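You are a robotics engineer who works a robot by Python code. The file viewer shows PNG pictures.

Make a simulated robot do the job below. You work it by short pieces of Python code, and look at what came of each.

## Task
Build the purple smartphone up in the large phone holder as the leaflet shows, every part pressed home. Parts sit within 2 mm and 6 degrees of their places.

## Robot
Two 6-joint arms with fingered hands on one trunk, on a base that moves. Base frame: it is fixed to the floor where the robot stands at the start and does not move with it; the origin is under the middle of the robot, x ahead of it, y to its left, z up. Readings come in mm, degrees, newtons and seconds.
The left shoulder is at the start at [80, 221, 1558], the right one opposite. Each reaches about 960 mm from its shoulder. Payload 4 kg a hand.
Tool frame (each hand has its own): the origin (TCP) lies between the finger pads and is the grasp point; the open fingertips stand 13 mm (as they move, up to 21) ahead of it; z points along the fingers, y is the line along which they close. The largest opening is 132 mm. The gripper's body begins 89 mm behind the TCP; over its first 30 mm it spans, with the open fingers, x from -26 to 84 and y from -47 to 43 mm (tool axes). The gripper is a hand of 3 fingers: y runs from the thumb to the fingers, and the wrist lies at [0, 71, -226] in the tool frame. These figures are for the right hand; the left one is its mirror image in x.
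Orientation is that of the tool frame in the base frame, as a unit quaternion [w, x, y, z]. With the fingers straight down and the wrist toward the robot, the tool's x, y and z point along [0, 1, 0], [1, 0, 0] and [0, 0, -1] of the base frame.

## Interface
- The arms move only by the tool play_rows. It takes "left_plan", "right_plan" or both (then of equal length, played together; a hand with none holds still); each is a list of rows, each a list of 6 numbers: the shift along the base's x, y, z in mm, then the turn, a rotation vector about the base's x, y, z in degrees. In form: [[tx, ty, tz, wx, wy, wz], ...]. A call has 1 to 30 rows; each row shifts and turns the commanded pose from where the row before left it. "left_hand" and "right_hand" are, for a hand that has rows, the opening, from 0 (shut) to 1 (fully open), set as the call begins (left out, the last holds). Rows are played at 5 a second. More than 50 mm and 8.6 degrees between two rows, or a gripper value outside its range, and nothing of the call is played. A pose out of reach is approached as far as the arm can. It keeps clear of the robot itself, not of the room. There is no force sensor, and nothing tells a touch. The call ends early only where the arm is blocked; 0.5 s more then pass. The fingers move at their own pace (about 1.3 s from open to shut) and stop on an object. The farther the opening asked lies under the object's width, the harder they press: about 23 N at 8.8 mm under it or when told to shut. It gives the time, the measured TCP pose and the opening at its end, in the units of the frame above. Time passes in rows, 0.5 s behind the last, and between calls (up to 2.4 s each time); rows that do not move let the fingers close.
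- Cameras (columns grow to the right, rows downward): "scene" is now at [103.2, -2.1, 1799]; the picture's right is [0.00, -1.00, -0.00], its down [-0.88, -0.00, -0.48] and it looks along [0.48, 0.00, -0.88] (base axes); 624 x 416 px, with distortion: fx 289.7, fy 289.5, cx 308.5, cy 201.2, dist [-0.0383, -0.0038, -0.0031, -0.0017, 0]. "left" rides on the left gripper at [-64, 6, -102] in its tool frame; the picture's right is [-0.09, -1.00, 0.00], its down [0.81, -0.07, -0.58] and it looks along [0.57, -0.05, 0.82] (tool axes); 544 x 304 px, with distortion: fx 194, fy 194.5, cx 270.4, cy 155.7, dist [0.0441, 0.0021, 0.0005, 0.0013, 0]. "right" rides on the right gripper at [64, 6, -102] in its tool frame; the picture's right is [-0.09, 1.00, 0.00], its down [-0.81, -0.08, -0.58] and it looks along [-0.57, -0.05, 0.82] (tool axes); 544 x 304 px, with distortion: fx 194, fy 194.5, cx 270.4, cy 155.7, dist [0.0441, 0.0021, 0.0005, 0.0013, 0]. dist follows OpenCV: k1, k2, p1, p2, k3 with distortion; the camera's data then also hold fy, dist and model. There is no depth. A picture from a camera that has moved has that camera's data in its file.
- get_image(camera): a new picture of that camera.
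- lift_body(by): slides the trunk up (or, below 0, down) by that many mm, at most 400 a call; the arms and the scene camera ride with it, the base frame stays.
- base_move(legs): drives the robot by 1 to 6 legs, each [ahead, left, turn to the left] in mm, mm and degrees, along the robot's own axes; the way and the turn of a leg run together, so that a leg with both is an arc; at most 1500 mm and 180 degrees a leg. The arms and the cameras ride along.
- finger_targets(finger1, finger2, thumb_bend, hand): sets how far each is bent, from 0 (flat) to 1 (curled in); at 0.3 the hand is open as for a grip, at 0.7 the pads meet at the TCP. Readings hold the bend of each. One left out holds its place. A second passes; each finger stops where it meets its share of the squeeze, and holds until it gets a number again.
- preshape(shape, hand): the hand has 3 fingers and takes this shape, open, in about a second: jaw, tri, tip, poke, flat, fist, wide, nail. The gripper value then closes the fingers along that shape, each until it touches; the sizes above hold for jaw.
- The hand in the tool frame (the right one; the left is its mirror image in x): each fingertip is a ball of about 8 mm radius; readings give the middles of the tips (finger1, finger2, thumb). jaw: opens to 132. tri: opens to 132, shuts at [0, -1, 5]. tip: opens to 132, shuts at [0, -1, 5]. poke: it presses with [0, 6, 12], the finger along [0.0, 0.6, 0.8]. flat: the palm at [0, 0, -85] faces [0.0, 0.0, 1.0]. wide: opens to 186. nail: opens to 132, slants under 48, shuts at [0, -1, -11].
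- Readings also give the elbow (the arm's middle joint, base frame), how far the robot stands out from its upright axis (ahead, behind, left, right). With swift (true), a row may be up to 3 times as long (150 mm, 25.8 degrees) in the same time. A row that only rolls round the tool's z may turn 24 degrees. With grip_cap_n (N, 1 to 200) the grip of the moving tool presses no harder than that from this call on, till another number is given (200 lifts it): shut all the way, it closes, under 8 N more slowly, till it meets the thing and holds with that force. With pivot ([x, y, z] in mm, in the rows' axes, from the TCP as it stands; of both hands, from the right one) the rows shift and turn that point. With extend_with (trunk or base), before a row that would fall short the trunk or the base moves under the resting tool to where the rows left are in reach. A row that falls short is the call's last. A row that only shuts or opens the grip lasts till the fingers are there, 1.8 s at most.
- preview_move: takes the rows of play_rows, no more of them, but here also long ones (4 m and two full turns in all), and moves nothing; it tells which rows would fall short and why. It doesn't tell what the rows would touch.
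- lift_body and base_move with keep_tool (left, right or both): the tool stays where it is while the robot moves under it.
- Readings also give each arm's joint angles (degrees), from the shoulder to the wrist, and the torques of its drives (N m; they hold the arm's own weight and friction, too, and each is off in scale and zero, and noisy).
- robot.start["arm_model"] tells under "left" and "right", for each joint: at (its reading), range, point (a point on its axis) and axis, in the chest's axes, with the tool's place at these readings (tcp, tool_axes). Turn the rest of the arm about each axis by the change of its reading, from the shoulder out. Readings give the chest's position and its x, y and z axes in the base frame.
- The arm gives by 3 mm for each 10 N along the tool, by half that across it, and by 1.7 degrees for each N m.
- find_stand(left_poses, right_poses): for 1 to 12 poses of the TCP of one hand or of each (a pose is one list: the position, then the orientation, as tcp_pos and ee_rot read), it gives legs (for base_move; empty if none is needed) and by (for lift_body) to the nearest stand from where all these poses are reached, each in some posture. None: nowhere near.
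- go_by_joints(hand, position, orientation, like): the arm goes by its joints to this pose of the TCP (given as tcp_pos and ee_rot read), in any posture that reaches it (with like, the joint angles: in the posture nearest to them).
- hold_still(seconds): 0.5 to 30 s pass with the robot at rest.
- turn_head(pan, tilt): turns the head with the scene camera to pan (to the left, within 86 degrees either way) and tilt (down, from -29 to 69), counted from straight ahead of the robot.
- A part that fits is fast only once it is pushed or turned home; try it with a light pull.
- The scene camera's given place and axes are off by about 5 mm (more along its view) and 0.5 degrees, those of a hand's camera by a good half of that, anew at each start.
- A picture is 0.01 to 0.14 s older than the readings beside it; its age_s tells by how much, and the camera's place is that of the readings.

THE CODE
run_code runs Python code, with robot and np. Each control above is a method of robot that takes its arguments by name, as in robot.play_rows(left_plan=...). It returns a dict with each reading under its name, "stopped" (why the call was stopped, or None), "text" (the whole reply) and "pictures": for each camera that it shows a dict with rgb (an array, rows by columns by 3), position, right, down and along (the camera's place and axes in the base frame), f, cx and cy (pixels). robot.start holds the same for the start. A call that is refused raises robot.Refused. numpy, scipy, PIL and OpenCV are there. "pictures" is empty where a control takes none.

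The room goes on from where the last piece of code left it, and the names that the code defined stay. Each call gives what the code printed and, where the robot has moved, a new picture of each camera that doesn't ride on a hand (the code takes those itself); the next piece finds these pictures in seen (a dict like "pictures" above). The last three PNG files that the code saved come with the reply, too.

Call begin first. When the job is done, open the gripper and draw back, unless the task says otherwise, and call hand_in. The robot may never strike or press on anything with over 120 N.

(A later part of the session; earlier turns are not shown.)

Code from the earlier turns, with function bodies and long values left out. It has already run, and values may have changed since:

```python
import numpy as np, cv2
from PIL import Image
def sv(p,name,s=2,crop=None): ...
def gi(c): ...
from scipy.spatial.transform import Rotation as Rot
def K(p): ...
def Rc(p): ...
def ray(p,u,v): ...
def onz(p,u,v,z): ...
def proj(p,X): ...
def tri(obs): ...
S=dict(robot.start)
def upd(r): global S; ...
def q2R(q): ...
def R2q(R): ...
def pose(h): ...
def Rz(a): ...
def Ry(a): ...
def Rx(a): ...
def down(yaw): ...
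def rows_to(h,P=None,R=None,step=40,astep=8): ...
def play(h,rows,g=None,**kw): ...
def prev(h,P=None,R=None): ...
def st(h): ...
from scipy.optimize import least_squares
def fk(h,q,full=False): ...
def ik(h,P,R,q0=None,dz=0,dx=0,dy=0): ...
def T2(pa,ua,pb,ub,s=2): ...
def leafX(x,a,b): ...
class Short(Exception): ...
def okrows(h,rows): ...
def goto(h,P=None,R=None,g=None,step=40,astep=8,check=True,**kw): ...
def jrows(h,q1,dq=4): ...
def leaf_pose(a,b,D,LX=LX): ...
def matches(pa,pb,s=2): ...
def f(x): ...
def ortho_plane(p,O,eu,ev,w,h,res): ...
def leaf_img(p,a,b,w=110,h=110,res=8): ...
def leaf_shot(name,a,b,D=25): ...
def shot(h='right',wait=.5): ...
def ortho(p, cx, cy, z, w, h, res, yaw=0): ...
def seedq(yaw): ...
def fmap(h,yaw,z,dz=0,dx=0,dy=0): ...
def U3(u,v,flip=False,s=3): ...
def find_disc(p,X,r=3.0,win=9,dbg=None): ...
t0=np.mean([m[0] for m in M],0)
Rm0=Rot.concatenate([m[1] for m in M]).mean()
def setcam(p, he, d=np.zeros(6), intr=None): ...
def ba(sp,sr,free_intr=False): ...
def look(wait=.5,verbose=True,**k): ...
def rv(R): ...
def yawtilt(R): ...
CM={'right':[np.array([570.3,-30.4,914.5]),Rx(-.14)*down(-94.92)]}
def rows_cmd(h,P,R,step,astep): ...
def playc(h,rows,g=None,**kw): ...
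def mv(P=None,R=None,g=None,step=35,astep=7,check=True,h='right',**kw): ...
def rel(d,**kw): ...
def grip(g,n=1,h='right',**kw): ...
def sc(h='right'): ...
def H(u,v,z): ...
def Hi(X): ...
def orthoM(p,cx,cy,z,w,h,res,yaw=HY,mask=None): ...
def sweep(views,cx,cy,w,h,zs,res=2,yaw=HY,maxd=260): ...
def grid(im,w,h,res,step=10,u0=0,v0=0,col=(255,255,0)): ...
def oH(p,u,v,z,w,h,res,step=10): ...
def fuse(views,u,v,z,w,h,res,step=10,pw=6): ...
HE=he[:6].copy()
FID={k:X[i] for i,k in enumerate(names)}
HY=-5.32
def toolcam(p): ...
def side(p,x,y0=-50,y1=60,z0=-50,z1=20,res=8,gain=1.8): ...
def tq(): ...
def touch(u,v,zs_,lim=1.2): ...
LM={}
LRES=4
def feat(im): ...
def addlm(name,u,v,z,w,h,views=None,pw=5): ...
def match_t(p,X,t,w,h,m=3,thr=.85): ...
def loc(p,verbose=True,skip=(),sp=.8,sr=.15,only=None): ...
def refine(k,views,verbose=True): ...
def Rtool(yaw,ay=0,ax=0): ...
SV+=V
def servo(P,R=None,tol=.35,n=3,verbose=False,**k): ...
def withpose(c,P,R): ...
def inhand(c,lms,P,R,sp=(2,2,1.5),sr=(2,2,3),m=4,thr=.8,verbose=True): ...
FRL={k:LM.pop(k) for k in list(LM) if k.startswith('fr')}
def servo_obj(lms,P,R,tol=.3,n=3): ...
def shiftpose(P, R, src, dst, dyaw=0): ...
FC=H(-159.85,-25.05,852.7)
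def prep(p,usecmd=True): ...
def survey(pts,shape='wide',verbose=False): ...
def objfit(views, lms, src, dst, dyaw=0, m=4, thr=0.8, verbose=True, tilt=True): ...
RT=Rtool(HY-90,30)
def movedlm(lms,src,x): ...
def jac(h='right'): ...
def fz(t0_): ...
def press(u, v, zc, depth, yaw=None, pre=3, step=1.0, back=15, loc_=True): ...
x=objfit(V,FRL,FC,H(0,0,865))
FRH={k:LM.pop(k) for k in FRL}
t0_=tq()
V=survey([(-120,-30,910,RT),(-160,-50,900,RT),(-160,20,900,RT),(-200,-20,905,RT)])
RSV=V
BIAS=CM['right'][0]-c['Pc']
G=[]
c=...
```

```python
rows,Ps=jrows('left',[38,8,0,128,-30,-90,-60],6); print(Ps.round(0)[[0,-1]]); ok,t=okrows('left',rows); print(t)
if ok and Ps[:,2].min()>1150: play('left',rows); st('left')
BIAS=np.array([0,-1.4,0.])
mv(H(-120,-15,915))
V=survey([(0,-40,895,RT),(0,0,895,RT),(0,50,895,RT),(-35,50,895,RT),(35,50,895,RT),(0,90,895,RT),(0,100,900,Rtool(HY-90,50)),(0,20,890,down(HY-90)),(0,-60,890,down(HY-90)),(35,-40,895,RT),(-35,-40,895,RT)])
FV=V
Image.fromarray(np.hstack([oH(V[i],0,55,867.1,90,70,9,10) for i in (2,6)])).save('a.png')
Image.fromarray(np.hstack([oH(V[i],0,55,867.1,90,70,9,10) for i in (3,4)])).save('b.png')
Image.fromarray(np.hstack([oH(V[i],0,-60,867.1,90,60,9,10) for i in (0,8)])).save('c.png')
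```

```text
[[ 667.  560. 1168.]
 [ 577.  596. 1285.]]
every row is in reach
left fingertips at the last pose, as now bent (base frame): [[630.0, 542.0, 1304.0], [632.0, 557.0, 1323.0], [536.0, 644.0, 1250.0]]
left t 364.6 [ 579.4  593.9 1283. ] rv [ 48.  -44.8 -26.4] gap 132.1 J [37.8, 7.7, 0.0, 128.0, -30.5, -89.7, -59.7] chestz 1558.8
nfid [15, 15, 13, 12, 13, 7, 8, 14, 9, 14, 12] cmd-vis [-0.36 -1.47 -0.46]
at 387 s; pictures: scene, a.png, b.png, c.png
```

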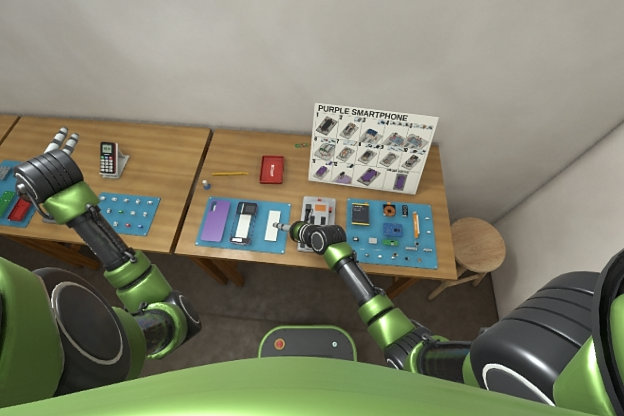

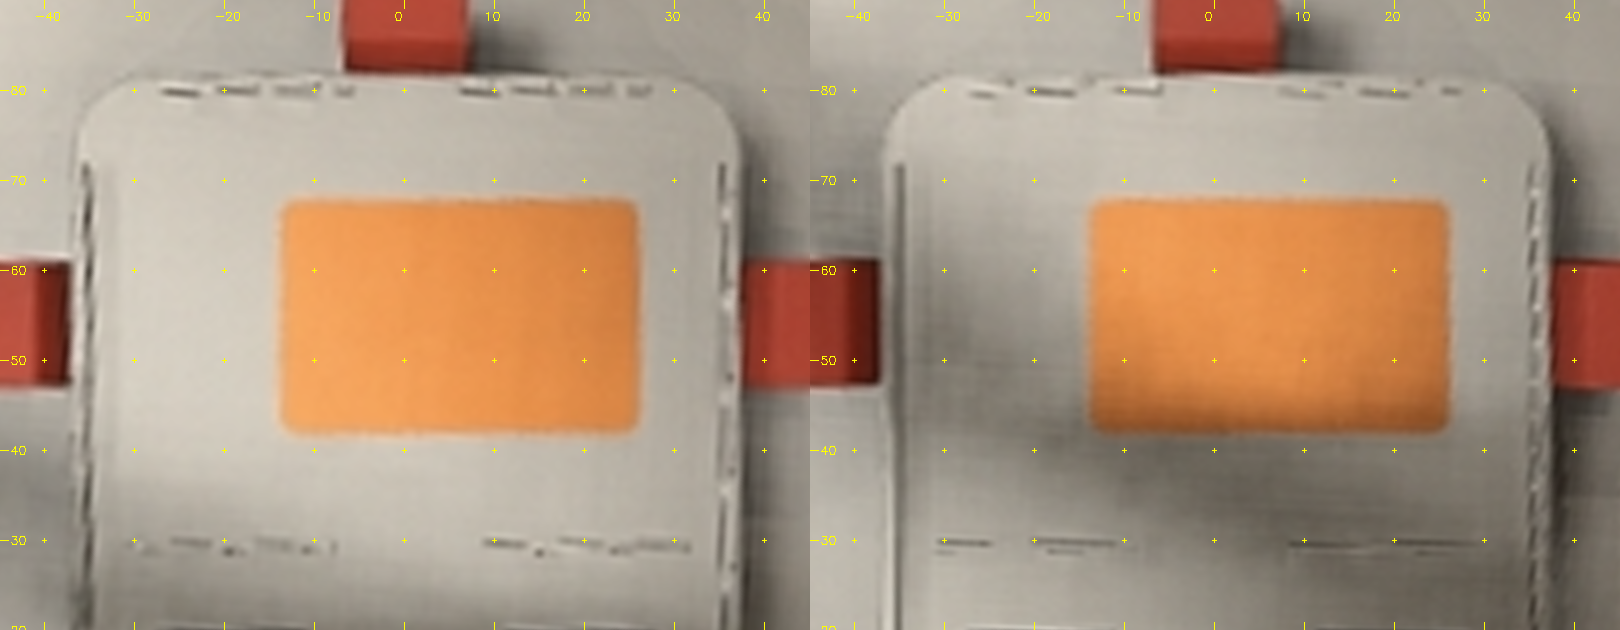

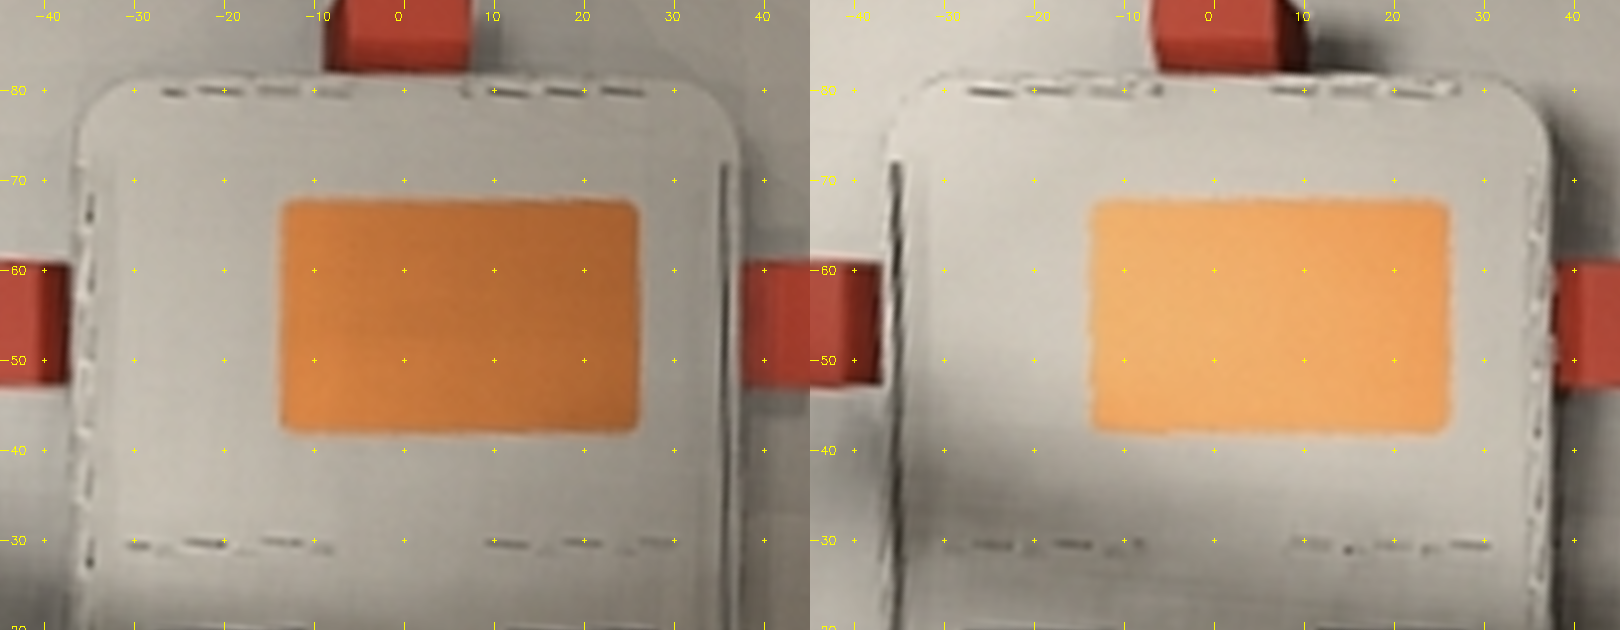

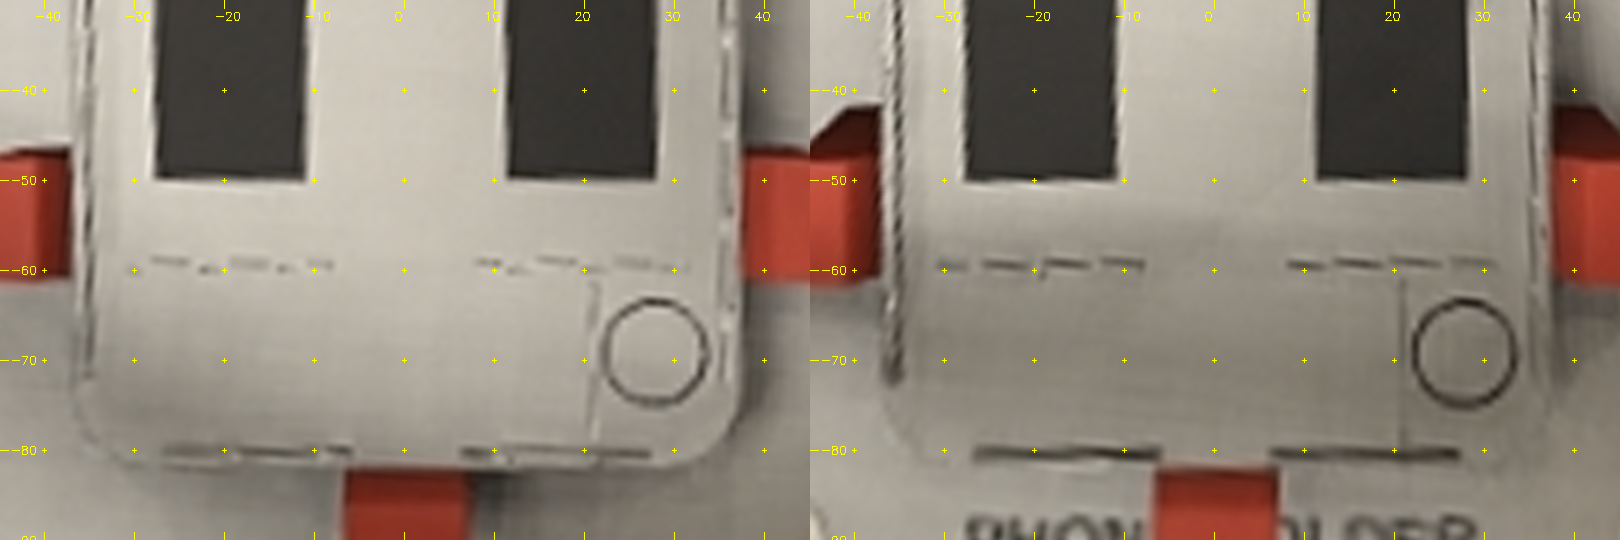

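```python
mv(H(0,-40,905)); mv(H(150,-60,905))
pts=[(150,-80,874,RT),(210,-80,874,RT),(270,-80,874,RT),(330,-80,874,RT),(380,-70,874,RT),(370,10,874,RT),(280,-10,874,RT),(200,-10,874,RT),(160,60,874,RT),(260,70,874,RT),(340,70,874,RT)]
V=survey(pts); MV=V
Image.fromarray(fuse(V,270,-10,855,330,250,5,10,pw=8)).save('a.png')
```

```text
nfid [8, 6, 5, 4, 4, 3, 7, 8, 5, 4, 4] cmd-vis [ 0.75 -0.39 -0.98]
at 407 s; pictures: scene, a.png
```

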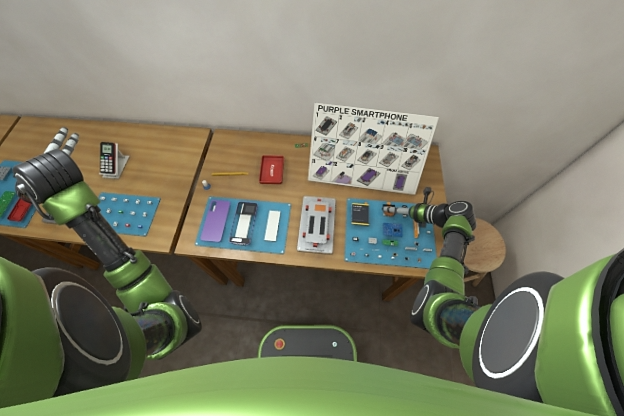

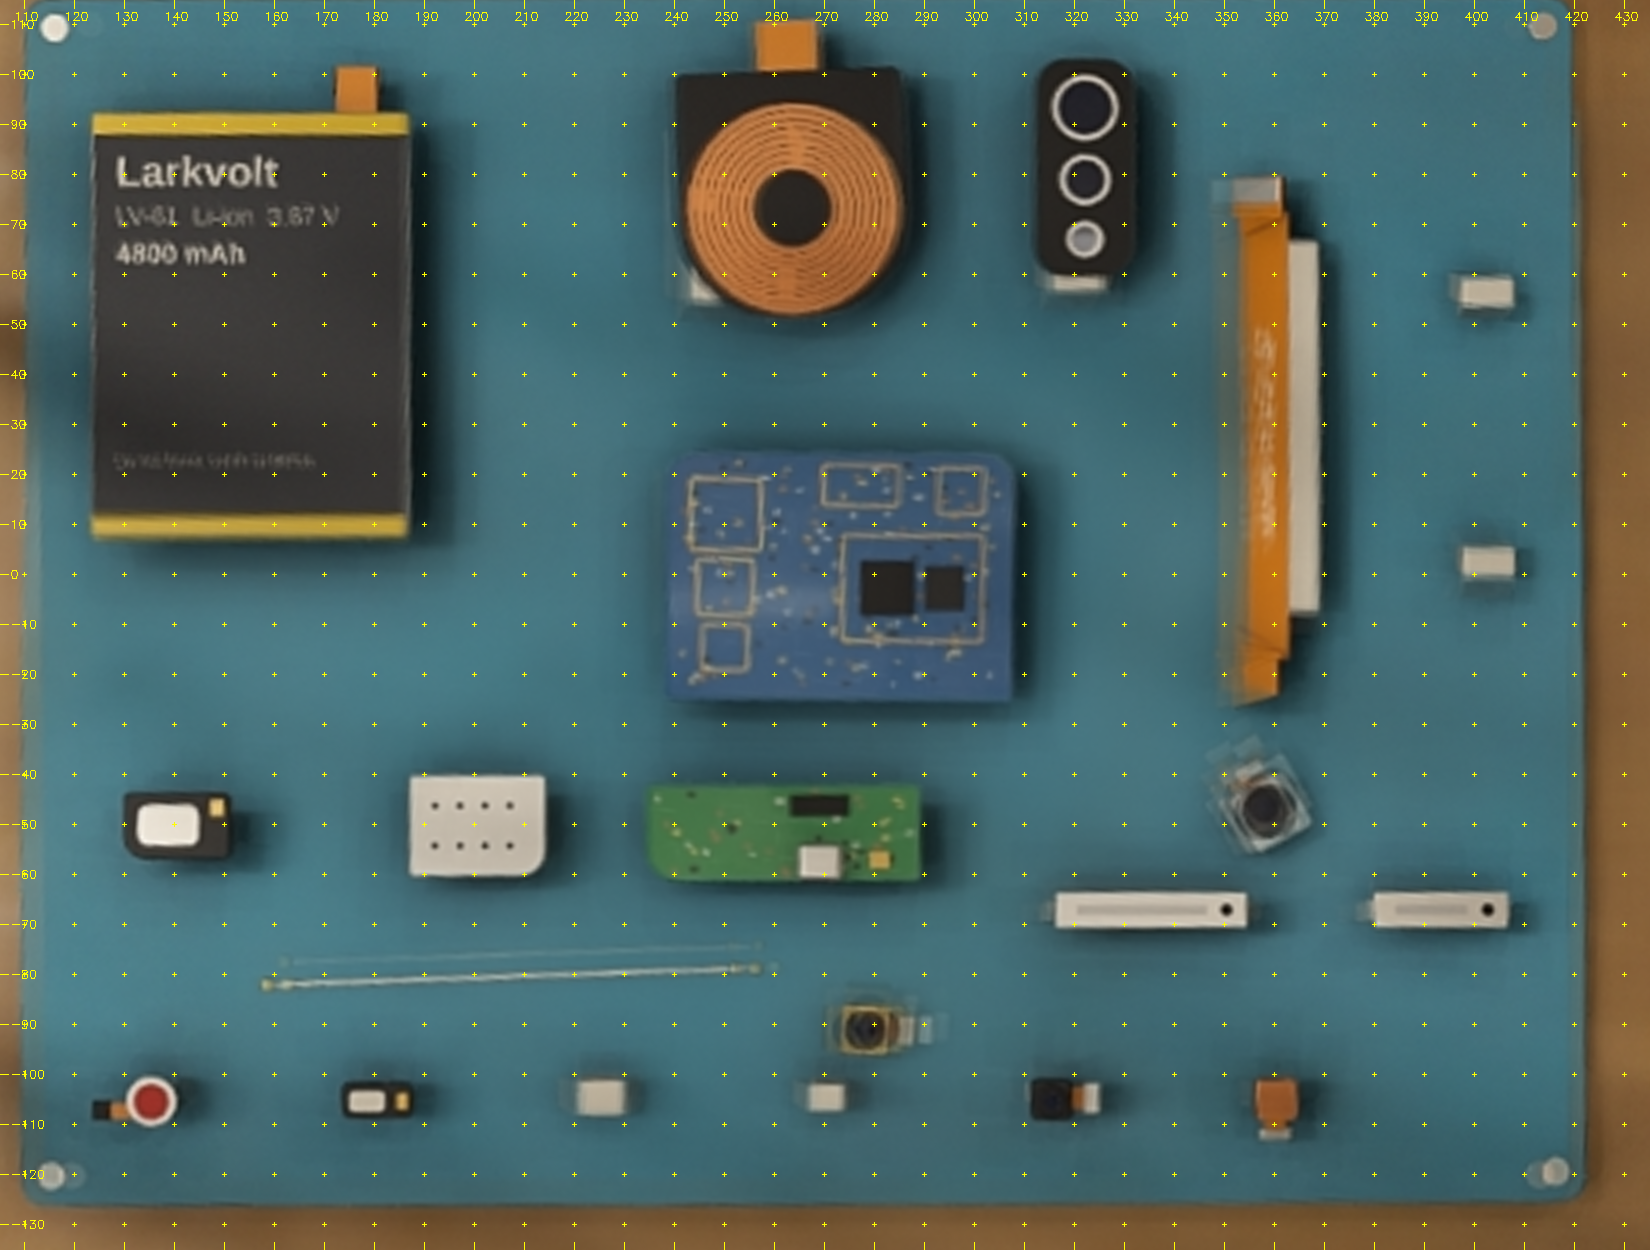

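```python
ALL=SV[:9]+MV
for k in ('bat1','bat2','coil','spk','vib','ear','shield','sub','board1','board2','ris1','ris2','ris3','ris4'): LM.pop(k)
NEW=[('bat1',145,80,856.9,36,10),('bat2',142,64,856.9,30,8),('bat3',176,93,856.9,14,9),('bat4',128,10,856.9,12,10),('bat5',183,10,856.9,12,10),('coil',263.5,73,853.3,24,24),('lens1',322,93.3,855,16,16),('lens2',322,73,855,14,24),
 ('spk',141,-49,855.7,19,11),('vib',135.2,-105.3,855.3,11,11),('ear',180,-105,855,13,6),('shield',199.5,-50.3,855,20,13),('sub1',269,-46,854.5,16,7),('sub2',276,-57,854.5,16,7),('sub3',246,-52,853.8,16,12),
 ('board1',250,12,853.8,18,18),('board2',250,-9,853.8,16,24),('board3',287,17,853.8,36,12),('board4',287,-3,854.5,24,14),('board5',284,-16,853.8,32,10),('ris1',225.5,-104.7,852.8,13,10),('ris2',270.3,-104.5,852.8,11,9),('ris3',402.5,56.3,852.8,14,10),('ris4',402.8,2,852.8,14,10),
 ('brL',350,-67,855,10,9),('brS',402.5,-67,855,10,9),('gold',278,-91,849.3,11,11),('big',358,-47,850,12,12),('front',360.4,-105.2,856.5,11,10),('black',318,-104.8,856.5,16,10),('coaxL',158.5,-82,846.2,7,7),('coaxR',256,-79,846.2,7,7)]
for nm,u,v,z,w,h in NEW:
    X_=H(u,v,0); zz=sweep(ALL,X_[0],X_[1],w,h,np.arange(z-2.5,z+2.6,.25),3,maxd=215)
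    addlm(nm,u,v,zz[0],w,h,ALL,6); print(nm,zz,end='; ')
def jointba(views,keys,fixed=(),sp=.6,sr=.1):
    ob=[]
    for i,p_ in enumerate(views):
        for k in keys:
            if k in FID:
                if np.linalg.norm(FID[k]-p_['position'])>320: continue
                d=find_disc(p_,FID[k],r=3.4 if k[0]=='h' else 3.0,win=8); d=d if d and d[1]>.8 else None
            else:
                L=LM[k]
                if np.linalg.norm(L['X']-p_['position'])>240: continue
                d=match_t(p_,L['X'],L['t'],L['w'],L['h'],thr=.83)
            if d: ob.append((i,keys.index(k),d[0]))
    X0=np.array([FID[k] if k in FID else LM[k]['X'] for k in keys]); nk=len(keys); nv=len(views)
    sg=np.array([[.05]*3 if k in fixed else ([1,1,.1] if k in FID else [2,2,1.5]) for k in keys])
    vi=np.array([o[0] for o in ob]); ki=np.array([o[1] for o in ob]); uv=np.array([o[2] for o in ob])
    def f(x):
        X=x[:3*nk].reshape(-1,3); D=x[3*nk:].reshape(-1,6); r=np.zeros((len(ob),2))
        for i in range(nv):
            m=vi==i
            if m.any(): r[m]=(proj(setcam(views[i],HE,D[i]),X[ki[m]])-uv[m])/.18
        return np.r_[r.ravel(),((X-X0)/sg).ravel(),(D/np.r_[[sp]*3,[sr]*3]).ravel()]
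    from scipy.sparse import lil_matrix
    A=lil_matrix((2*len(ob)+3*nk+6*nv,3*nk+6*nv))
    for j,(i,k,_) in enumerate(ob): A[2*j:2*j+2,3*k:3*k+3]=1; A[2*j:2*j+2,3*nk+6*i:3*nk+6*i+6]=1
    for j in range(3*nk+6*nv): A[2*len(ob)+j,j]=1
    s=least_squares(f,np.r_[X0.ravel(),np.zeros(6*nv)],jac_sparsity=A,loss='soft_l1',f_scale=1.5,max_nfev=60,x_scale='jac')
    X=s.x[:3*nk].reshape(-1,3); D=s.x[3*nk:].reshape(-1,6); r=np.hypot(*s.fun[:2*len(ob)].reshape(-1,2).T)*.18
    for j,k in enumerate(keys):
        if k in FID: FID[k]=X[j]
        else: LM[k]['X']=X[j]
        print(k,(ki==j).sum(),Hi(X[j]).round(2),round(float(np.median(r[ki==j])),2) if (ki==j).any() else '',end=' | ')
    for i in range(nv): views[i].update(setcam(views[i],HE,D[i]))
    print('\nD',D.mean(0).round(2),D.std(0).round(2))
for k in ('rTR','rBR','rTL','rBL'): FID[k][2]=844.85
for k in ('lBR','lTR','lBL'): FID[k][2]=844.85
for k in ('hBL','hBR','hTL','hTR'): FID[k][2]=851.45
print()
jointba(SV[:9]+MV+FV+SV[9:13],list(FID)+[k for k in LM if not k.startswith(('fris','mid'))],fixed=('hBL','hBR','hTL','hTR'))
```

```text
bat1 (np.float64(856.65), 4, 0.97); bat2 (np.float64(856.9), 7, 0.98); bat3 (np.float64(856.65), 6, 0.74); bat4 (np.float64(856.9), 7, 0.95); bat5 (np.float64(856.9), 9, 0.95); coil (np.float64(853.05), 8, 0.91); lens1 (np.float64(854.25), 6, 0.96); lens2 (np.float64(854.5), 7, 0.9); spk (np.float64(855.7), 7, 0.97); vib (np.float64(855.55), 5, 0.95); ear (np.float64(855.5), 6, 0.97); shield (np.float64(854.25), 10, 0.92); sub1 (np.float64(853.75), 13, 0.96); sub2 (np.float64(856.25), 11, 0.78); sub3 (np.float64(853.55), 11, 0.71); board1 (np.float64(853.8), 10, 0.77); board2 (np.float64(853.8), 13, 0.79); board3 (np.float64(853.8), 12, 0.74); board4 (np.float64(854.0), 13, 0.93); board5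 (np.float64(853.8), 15, 0.81); ris1 (np.float64(852.3), 9, 0.97); ris2 (np.float64(852.55), 7, 0.97); ris3 (np.float64(852.55), 5, 0.97); ris4 (np.float64(852.8), 5, 0.96); brL (np.float64(855.5), 7, 0.96); brS (np.float64(855.5), 4, 0.96); gold (np.float64(848.8), 8, 0.82); big (np.float64(849.5), 10, 0.88); front (np.float64(855.5), 5, 0.92); black (np.float64(854.0), 7, 0.79); coaxL (np.float64(845.2), 6, 0.93); coaxR (np.float64(845.7), 9, 0.87); 
hBL 7 [ -53.2  -101.01  851.43] 0.1 | hBR 3 [  53.31 -101.04  851.47] 0.27 | hTL 8 [-53.32 101.04 851.43] 0.06 | hTR 6 [ 53.21 100.98 851.43] 0.15 | rBL 8 [ 112.1  -122.86  844.83] 0.1 | rTL 15 [112.16 112.98 844.85] 0.08 | lBR 6 [-111.85 -117.91  844.85] 0.05 | lTR 14 [-111.92   67.96  844.85] 0.07 | rTR 5 [418.15 113.04 844.88] 0.04 | rBR 4 [ 418.05 -122.81  844.89] 0.09 | lBL 0 [-418.38 -117.91  844.85]  | txt1 6 [ -19.06 -100.85  850.59] 0.04 | txt2 1 [  13.92 -100.83  850.6 ] 0.0 | frO1 6 [-12.02  67.27 866.97] 0.11 | frO2 7 [ 25.9   67.25 866.65] 0.1 | frO3 8 [ 25.98  43.2  866.77] 0.08 | frS1 10 [ 20.03 -48.83 866.96] 0.05 | frS2 9 [-20.05 -48.84 867.02] 0.05 | frS3 10 [ 19.98  20.16 867.06] 0.07 | frS4 10 [-20.1   20.16 867.03] 0.04 | frR 1 [ 28.12 -68.75 867.16] 0.0 | bat1 10 [144.91  80.   856.93] 0.08 | bat2 11 [141.84  64.09 856.92] 0.05 | bat3 9 [175.62  93.77 854.64] 0.35 | bat4 18 [127.82  10.16 856.83] 0.08 | bat5 13 [182.71  10.18 856.75] 0.09 | coil 10 [263.09  73.33 852.92] 0.05 | lens1 8 [321.49  93.8  853.96] 0.02 | lens2 8 [321.52  73.47 853.98] 0.03 | spk 13 [140.81 -48.83 855.58] 0.06 | vib 6 [ 135.03 -104.94  855.32] 0.05 | ear 6 [ 179.77 -104.69  855.32] 0.04 | shield 9 [199.25 -50.14 854.22] 0.03 | sub1 13 [268.69 -45.81 853.5 ] 0.05 | sub2 11 [275.71 -56.75 855.76] 0.18 | sub3 8 [245.68 -51.84 853.47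] 0.07 | board1 8 [249.67  12.21 853.56] 0.05 | board2 8 [249.68  -8.85 853.58] 0.06 | board3 4 [286.61  17.25 853.54] 0.03 | board4 13 [286.63  -2.76 853.7 ] 0.06 | board5 10 [283.67 -15.78 853.52] 0.07 | ris1 9 [ 225.25 -104.44  852.19] 0.07 | ris2 9 [ 270.03 -104.31  852.25] 0.06 | ris3 8 [402.21  56.7  852.36] 0.06 | ris4 7 [402.53   2.23 852.47] 0.15 | brL 7 [349.75 -66.86 855.13] 0.05 | brS 5 [402.27 -66.86 855.2 ] 0.09 | gold 8 [277.74 -90.84 848.52] 0.05 | big 9 [357.72 -46.79 849.05] 0.06 | front 5 [ 360.23 -105.08  855.08] 0.16 | black 5 [ 317.75 -104.7   853.62] 0.06 | coaxL 9 [158.43 -81.73 845.38] 0.07 | coaxR 10 [255.78 -78.81 845.42] 0.15 | 
D [ 0.1  -0.06  0.17  0.02 -0.01 -0.01] [0.48 0.48 0.43 0.04 0.04 0.03]
at 407 s; pictures: none, as the robot has not moved
```

```python
for k in ('bat3','sub2','front','black'): LM.pop(k)
ALL=SV[:9]+MV
Image.fromarray(fuse(ALL,273,0,853.55,80,60,18,5,pw=8)).save('a.png')
def tile(lst,res=18,w=30,h=24,views=None,pw=10,step=5):
    return np.hstack([fuse(ALL if views is None else views,u,v,z,w,h,res,step,pw=pw) for u,v,z in lst])
Image.fromarray(np.vstack([tile([(357,-45,849.05),(280,-91,848.5),(318,-105,856)]),tile([(360,-106,855.5),(180,-105,855.3),(133,-105,855.3)]),tile([(200,-50,854.2),(141,-50,855.6),(393,-67,855.2)])])).save('b.png')
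```

```text
at 407 s; pictures: a.png, b.png
```

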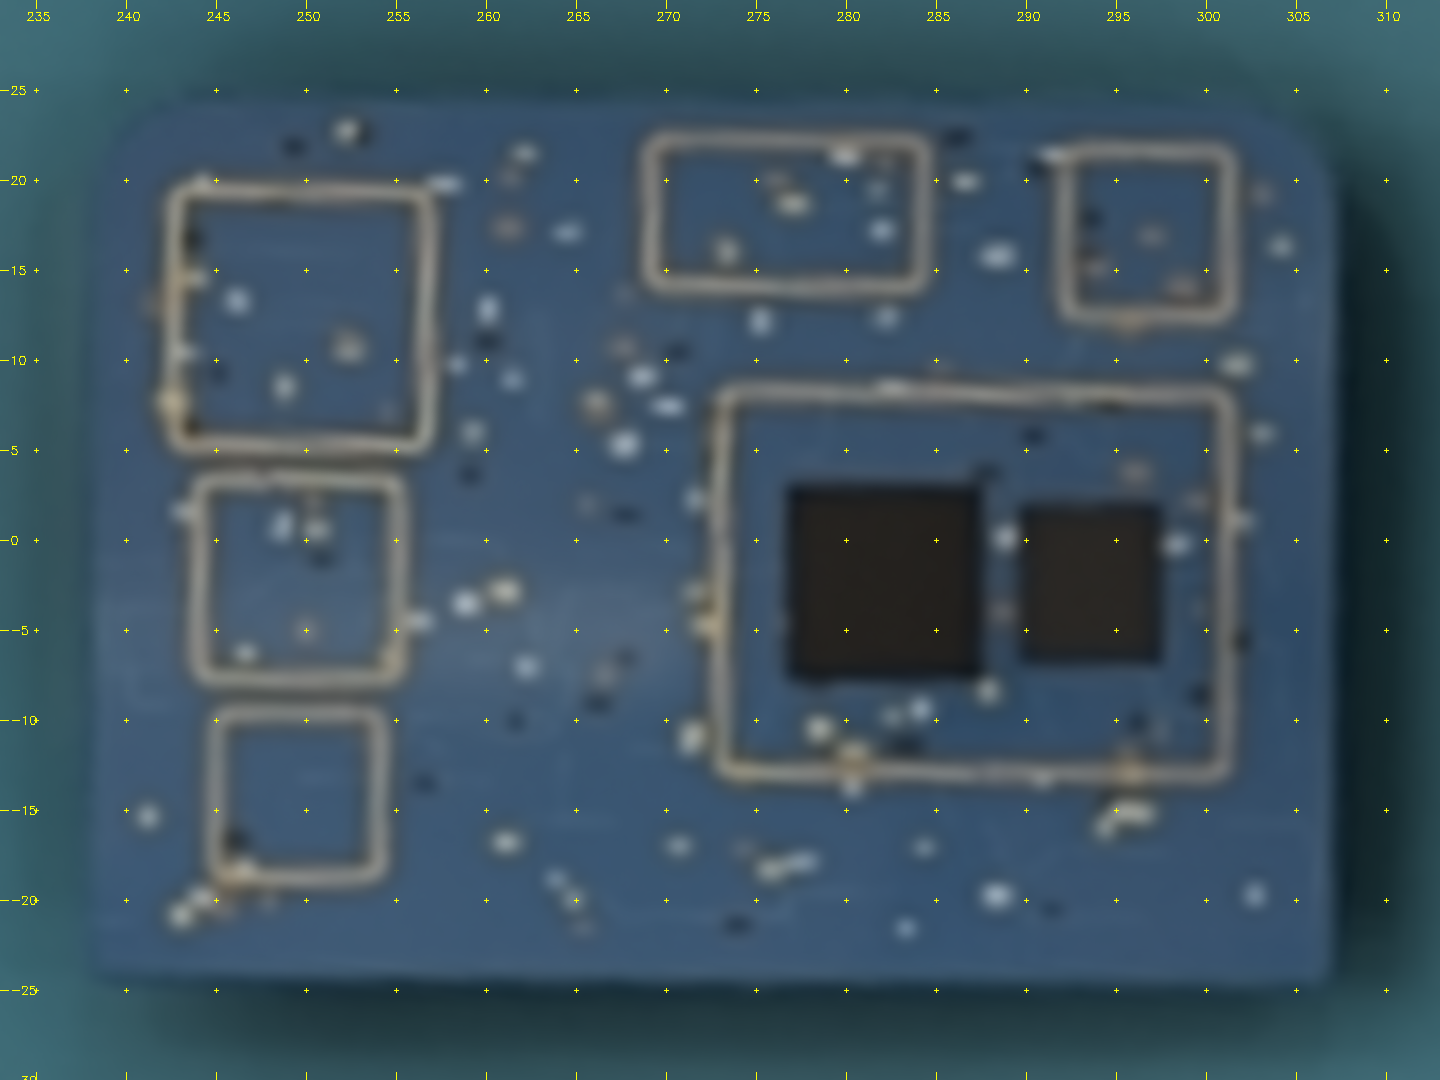

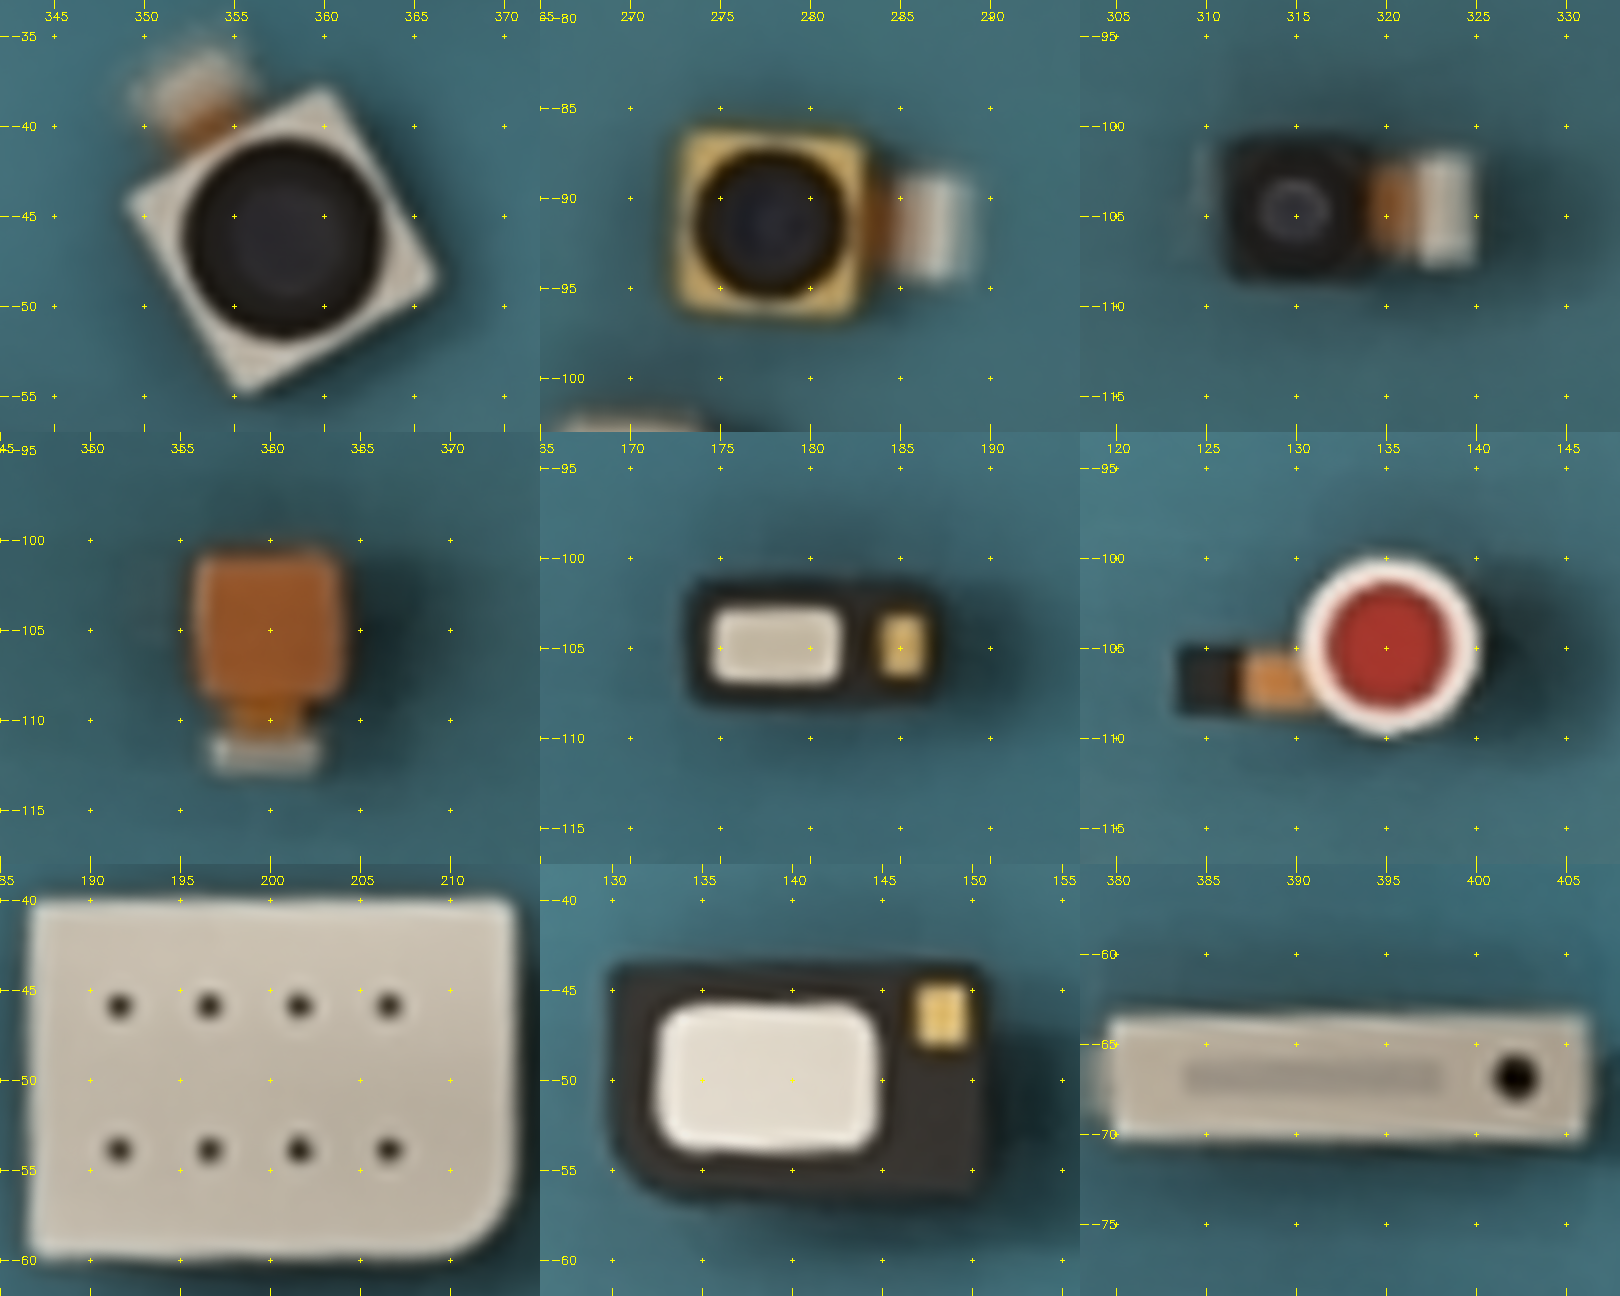

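```python
def margin(q):
    return min(q[3]-22,(115-abs(q[5]))*1.5,172-abs(q[6]),164-abs(q[4]))
def plan(poses,dzs=None,dxs=(0,),dys=(0,),show=True):
    up=1587-S['chest position'][2]; best=[]
    for dx in dxs:
      for dy in dys:
        for dz in (np.arange(up-3,up-230,-20) if dzs is None else dzs):
            m=1e9; qs=[]
            for P,R in poses:
                if isinstance(R,(int,float)): y=R; R=down(R)
                else: y=yawtilt(R)[0]
                q,e=ik('right',P,R,seedq(y),dz,dx,dy); m=min(m,margin(q) if e<1 else -50-e); qs.append(q[[3,5,6]].round(0).tolist())
            best.append((round(m,1),round(dz),dx,dy,qs))
    best.sort(key=lambda b:-b[0])
    if show: print(best[:3])
    return best[0]
plan([(H(272.6,0,849.6),HY),(H(272.6,0,880),HY)])
plan([(H(0,54.7,865),HY),(H(0,54.7,885),HY)])
plan([(H(272.6,0,849.6),HY+180),(H(272.6,0,880),HY+180)])
plan([(H(272.6,0,849.6),HY-180),(H(272.6,0,880),HY-180)])
plan([(H(0,54.7,865),HY+180),(H(0,54.7,885),HY+180)])
plan([(H(272.6,0,849.6),HY),(H(272.6,0,885),HY),(H(0,54.7,865),HY),(H(0,54.7,885),HY)],dxs=(-40,0,40),dys=(0,80,160))
```

```text
[(np.float64(2.1), 6, 0, 0, [[37.0, -105.0, -5.0], [50.0, -114.0, -6.0]]), (np.float64(1.1), 26, 0, 0, [[23.0, -97.0, -5.0], [42.0, -108.0, -5.0]]), (-61.7, -14, 0, 0, [[46.0, -111.0, -6.0], [52.0, -115.0, -6.0]])]
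[(np.float64(-1.0), -74, 0, 0, [[21.0, -105.0, 21.0], [34.0, -113.0, 23.0]]), (-56.1, -54, 0, 0, [[14.0, -99.0, 20.0], [21.0, -105.0, 21.0]]), (-58.0, -94, 0, 0, [[34.0, -113.0, 23.0], [33.0, -115.0, 24.0]])]
[(-78.4, 26, 0, 0, [[71.0, -32.0, -172.0], [79.0, -38.0, -172.0]]), (-79.8, 6, 0, 0, [[76.0, -36.0, -172.0], [83.0, -41.0, -172.0]]), (-81.1, -14, 0, 0, [[81.0, -39.0, -172.0], [87.0, -45.0, -172.0]])]
[(np.float64(3.8), 26, 0, 0, [[71.0, -34.0, 167.0], [79.0, -39.0, 168.0]]), (np.float64(3.1), 6, 0, 0, [[76.0, -37.0, 168.0], [83.0, -43.0, 169.0]]), (np.float64(2.5), -14, 0, 0, [[81.0, -41.0, 169.0], [87.0, -46.0, 169.0]])]
[(np.float64(33.2), 6, 0, 0, [[56.0, -41.0, -136.0], [61.0, -45.0, -139.0]]), (np.float64(31.0), -14, 0, 0, [[61.0, -45.0, -139.0], [66.0, -48.0, -141.0]]), (np.float64(29.0), -34, 0, 0, [[66.0, -48.0, -141.0], [71.0, -52.0, -143.0]])]
[(np.float64(3.3), 6, 40, 160, [[25.0, -97.0, -21.0], [44.0, -109.0, -24.0], [26.0, -102.0, 6.0], [38.0, -109.0, 7.0]]), (np.float64(0.3), -14, 40, 160, [[38.0, -105.0, -23.0], [51.0, -114.0, -25.0], [38.0, -109.0, 7.0], [46.0, -115.0, 7.0]]), (np.float64(-8.0), -34, 0, 160, [[25.0, -102.0, -20.0], [43.0, -113.0, -23.0], [14.0, -100.0, 6.0], [32.0, -111.0, 7.0]])]
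at 407 s; pictures: none, as the robot has not moved
```

```python
def seedq(yaw,az=0):
    y=np.radians(yaw-az)
    return [-az,20,0,70,-40*np.sin(y),-75-35*np.cos(y),-np.clip(yaw-az,-165,165)*.9]
def mg(P,yaw,dx,dy,dz):
    sh=np.array(S['chest position'])+[75+dx,-219+dy,dz]; az=np.degrees(np.arctan2(P[1]-sh[1],P[0]-sh[0]))
    q,e=ik('right',P,down(yaw),seedq(yaw,az),dz,dx,dy); return int(margin(q)) if e<1 else -99
pts=[H(0,55,865),H(0,-70,865),H(140,-105,850),H(160,50,850),H(272,0,850),H(270,75,850),H(320,-100,845),H(395,-67,850)]
for dx,dy,dz,yaws in ((0,300,-30,(-185,-140,-95,-50,85)),(30,300,-10,(-185,-140,-95,-50,85)),(0,-180,-30,(175,130,85,-95,-50)),(30,-180,-10,(175,130,85,-95,-50))):
    print(dx,dy,dz)
    for yaw in yaws: print('  ',yaw,[min(mg(P,yaw,dx,dy,dz),mg(P+[0,0,30],yaw,dx,dy,dz)) for P in pts])
```

```text
0 300 -30
   -185 [5, 9, 37, 31, 23, -99, 33, -99]
   -140 [40, 59, 43, 13, -99, -99, 9, -99]
   -95 [22, 17, 7, -99, -99, -99, -99, -99]
   -50 [-99, -99, -99, -99, -99, -99, -99, -99]
   85 [30, 37, 59, 16, 16, -99, 34, -6]
30 300 -10
   -185 [6, 12, 43, 33, 23, -99, 31, -99]
   -140 [43, 61, 44, 16, -99, -99, 7, -99]
   -95 [26, 19, 8, -99, -99, -99, -99, -99]
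   -50 [2, -99, -99, -99, -99, -99, -99, -99]
   85 [34, 41, 59, 21, 19, -99, 34, -2]
0 -180 -30
   175 [1, 39, 47, 33, 18, 15, 16, -99]
   130 [-99, 20, 35, 28, 54, 38, 58, 55]
   85 [-99, -99, 1, -7, 19, 18, 15, 27]
   -95 [-99, 41, 57, 32, 48, 32, 42, 29]
   -50 [-99, 24, 26, 6, 11, 9, 3, -99]
30 -180 -10
   175 [8, 39, 52, 36, 21, 17, 20, -99]
   130 [-99, 20, 35, 30, 55, 40, 60, 58]
   85 [-99, -99, 2, 5, 20, 23, 18, 30]
   -95 [2, 42, 57, 35, 51, 36, 46, 31]
   -50 [-99, 27, 31, 14, 14, 16, 8, -99]
at 407 s; pictures: none, as the robot has not moved
```

```python
def resync():
    global BIAS
    c=shot('right',.5); Rt=Rot.from_matrix(Rc(c).T)*Rm0.inv(); Pt=np.array(c['position'])-Rt.apply(t0)
    CM['right']=[.5*(Pt+c['tcp']),Rot.concatenate([Rt,Rt,c['R']]).mean()]; BIAS=np.zeros(3)
def trunk(by,keep=True):
    z0=S['chest position'][2]
    r=upd(robot.lift_body(by=float(by),**({'keep_tool':'right'} if keep else {})))
    if not keep: CM['right'][0]=CM['right'][0]+[0,0,by]
    e=pose('right')[0]-CM['right'][0]; print('trunk',z0,'->',S['chest position'][2],'read-cmd',e.round(1))
    if np.abs(e).max()>4: resync(); print('resynced')
def servo(P,R=None,tol=.3,n=3,verbose=False,lms=None,**k):
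    global BIAS
    P=np.array(P,float)
    if isinstance(R,(int,float)): R=down(R)
    for i in range(n+1):
        c=look(verbose=verbose,wait=0,sp=1.2,**k); e=P-c['Pc']
        if c['nfid']>=3: BIAS=.3*BIAS+.7*(CM['right'][0]-c['Pc'])
        w=np.zeros(3) if R is None else np.degrees((R*c['Rcor'].inv()).as_rotvec())
        if (np.abs(e).max()<tol and np.abs(w).max()<.3) or i==n or c['nfid']<2: break
        playc('right',[[float(x) for x in np.r_[e,w]]])
    print('servo',Hi(c['Pc']).round(2).tolist(),(yawtilt(c['Rcor'])-[HY,0,0]).round(2).tolist(),'n',c['nfid'],'bias',BIAS.round(1))
    return c
BIAS=np.array([.7,-.4,-1.])
mv(H(290,20,900),RT); mv(H(280,10,890),HY-90); upd(robot.preshape(shape='nail',hand='right')); grip(47/132,grip_cap_n=200)
trunk(16)
mv(H(272.6,0,885)+BIAS,HY-45); mv(H(272.6,0,875)+BIAS,HY-.3)
c=servo(H(272.6,0,862),HY-.3,verbose=True); sc(); st('right')
sv(c,'a.png',3)
```

```text
trunk 1558.8 -> 1571.4 read-cmd [1.4 0.1 1.5]
loc {'rTR': 0.15, 'rBR': 0.22, 'coil': 0.19, 'sub1': 0.06, 'sub3': 0.11, 'board4': 0.01, 'board5': 0.03, 'ris1': 0.27, 'ris2': 0.01, 'ris3': 0.08, 'ris4': 0.05, 'brL': 0.14, 'brS': 0.2, 'coaxR': 0.2} d [ 0.21 -0.57 -0.75  0.05  0.05 -0.01]
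loc {'rBR': 0.23, 'sub1': 0.09, 'sub3': 0.01, 'board4': 0.09, 'board5': 0.06, 'ris1': 0.21, 'ris2': 0.18, 'ris3': 0.21, 'ris4': 0.15, 'brL': 0.1, 'brS': 0.17, 'coaxR': 0.29} d [0.07 0.67 0.24 0.06 0.1  0.02]
loc {'rBR': 0.12, 'sub1': 0.04, 'sub3': 0.08, 'board4': 0.06, 'board5': 0.08, 'ris1': 0.12, 'ris2': 0.08, 'ris3': 0.22, 'ris4': 0.18, 'brL': 0.17, 'brS': 0.22} d [ 0.36  0.57 -0.08  0.12  0.13  0.01]
loc {'rBR': 0.12, 'sub1': 0.07, 'sub3': 0.1, 'board4': 0.07, 'board5': 0.07, 'ris1': 0.14, 'ris2': 0.06, 'ris3': 0.18, 'ris4': 0.15, 'brL': 0.16, 'brS': 0.22} d [ 0.6   0.38 -0.14  0.14  0.16  0.03]
servo [272.53, 0.49, 862.06] [-0.31, 0.06, 0.09] n 11 bias [-0.3 -1.3 -0.7]
t 420.2 cmd [ 594.5 -308.8  861.4] [-5.6 -0.2 -0.4] read-cmd [0.1 0.8 0.1] gap 47.9 tips [[11.6, 31.2, -11.3], [-12.0, 31.2, -9.4], [-0.3, -32.8, -10.9]] bend [0.59, 0.59, 0.48]
right t 420.2 [ 594.6 -308.   861.5] rv [ 0.   0.2 -5.7] gap 47.9 J [10.9, 26.3, 0.0, 41.5, -3.4, -107.7, -5.0] chestz 1572.7
at 420 s; pictures: scene, a.png
```

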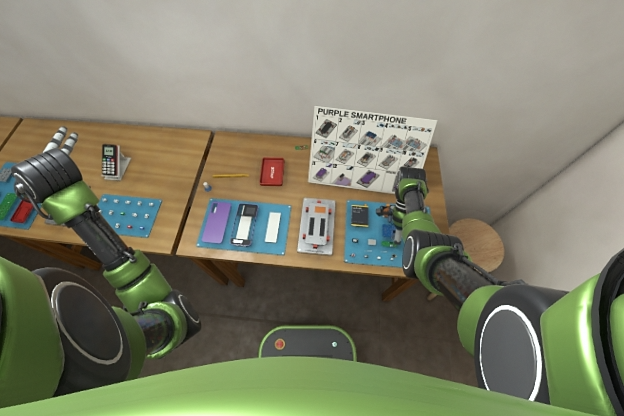

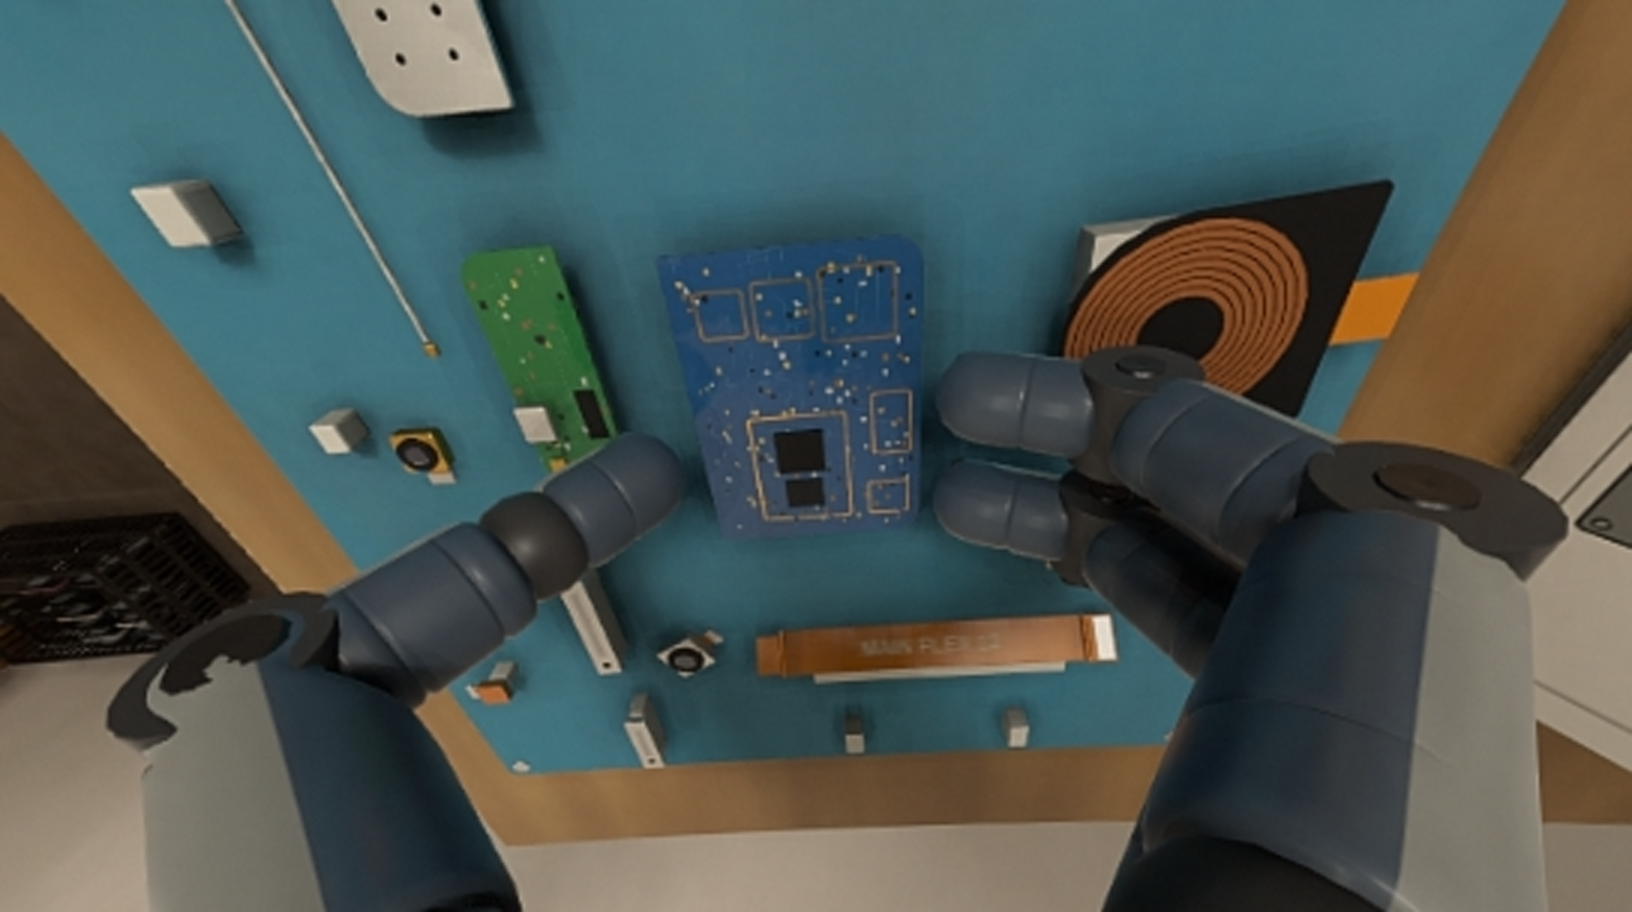

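```python
def mklms(c,lst):
    out={}
    for nm,u,v,z,w,h in lst:
        X=H(u,v,z); out[nm]=dict(X=X,w=w,h=h,t=feat(ortho(c,X[0],X[1],z,w,h,LRES,HY)))
    return out
def popl(pre): return {k:LM.pop(k) for k in list(LM) if k.startswith(pre)}
mv(H(272.6,1.6,855)+BIAS,step=5); c=servo(H(272.6,1.6,855),HY-.3)
rel([0,0,-5.3],step=3); c=servo(H(272.6,1.6,849.7),HY-.3,verbose=True); cg=c
BL0=popl('board')
BLIST=[('b1',250,12,853.55,18,18),('b2',250,-9,853.55,16,22),('b3',287,15,853.55,30,9),('b4',287,-3,853.7,24,14),('b5',284,-15,853.55,30,8),('b6',265,3,853.55,14,20)]
BL=mklms(c,BLIST)
grip(0,grip_cap_n=4); grip(0,2); sc()
c1=look(verbose=False,wait=0); ci=inhand(c1,BL,cg['Pc'],cg['Rcor']); print(Hi(c1['Pc']))
rel([0,0,6],step=3); c=look(); ci=inhand(c,BL,cg['Pc'],cg['Rcor']); sc()
sv(np.vstack([cg['rgb'][60:200,150:400],c1['rgb'][60:200,150:400],c['rgb'][60:200,150:400]]),'a.png',3.5)
```

```text
servo [271.96, 2.09, 854.76] [-0.26, -0.41, 0.24] n 12 bias [-0.6 -0.6 -1.3]
loc {'rBR': 0.17, 'sub3': 0.09, 'board3': 0.07, 'board4': 0.09, 'board5': 0.11, 'ris1': 0.24, 'ris2': 0.06, 'ris3': 0.15, 'ris4': 0.13, 'brL': 0.13, 'brS': 0.15, 'coaxR': 0.21} d [-0.41  0.16  0.01 -0.02  0.08  0.04]
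loc {'rBR': 0.11, 'sub3': 0.08, 'board3': 0.09, 'board4': 0.1, 'ris1': 0.18, 'ris2': 0.1, 'ris3': 0.16, 'ris4': 0.17, 'brL': 0.16, 'brS': 0.21} d [ 0.5   0.37 -0.33 -0.09  0.14  0.08]
loc {'rBR': 0.16, 'sub3': 0.04, 'board4': 0.14, 'board5': 0.15, 'ris1': 0.24, 'ris2': 0.04, 'ris3': 0.13, 'ris4': 0.19, 'brL': 0.11, 'brS': 0.2, 'coaxR': 0.39} d [ 0.26  0.01 -0.14  0.03 -0.02  0.06]
servo [272.6, 1.41, 849.44] [-0.29, 0.15, -0.21] n 11 bias [-0.8 -0.8 -0.4]
t 426.4 cmd [ 595.2 -308.4  849.1] [-5.7  0.1 -0.2] read-cmd [ 0.6  1.9 -0. ] gap 34.9 tips [[11.7, 26.3, -11.1], [-12.0, 26.2, -10.8], [0.4, -26.2, -11.8]] bend [0.63, 0.63, 0.48]
inhand {'b1': 0.03, 'b2': 0.02, 'b3': 0.01, 'b4': 0.01, 'b6': 0.02} d [0.33 0.06 0.28 0.08 0.76 0.03]
[272.57773968   1.22195042 849.82036759]
loc {'rBR': 0.15, 'coil': 0.3, 'sub1': 0.01, 'sub3': 0.02, 'ris1': 0.29, 'ris2': 0.06, 'ris3': 0.13, 'ris4': 0.02, 'brL': 0.2, 'brS': 0.16} d [-0.29 -0.29  0.36  0.03 -0.02  0.02]
inhand {} d [0. 0. 0. 0. 0. 0.]
t 428.0 cmd [ 595.2 -308.4  855.1] [-5.7  0.1 -0.2] read-cmd [0.7 1.6 0.5] gap 27.7 tips [[12.7, 21.4, -10.3], [-12.5, 21.4, -11.9], [0.1, -21.2, -13.3]] bend [0.67, 0.67, 0.48]
at 428 s; pictures: scene, a.png
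```

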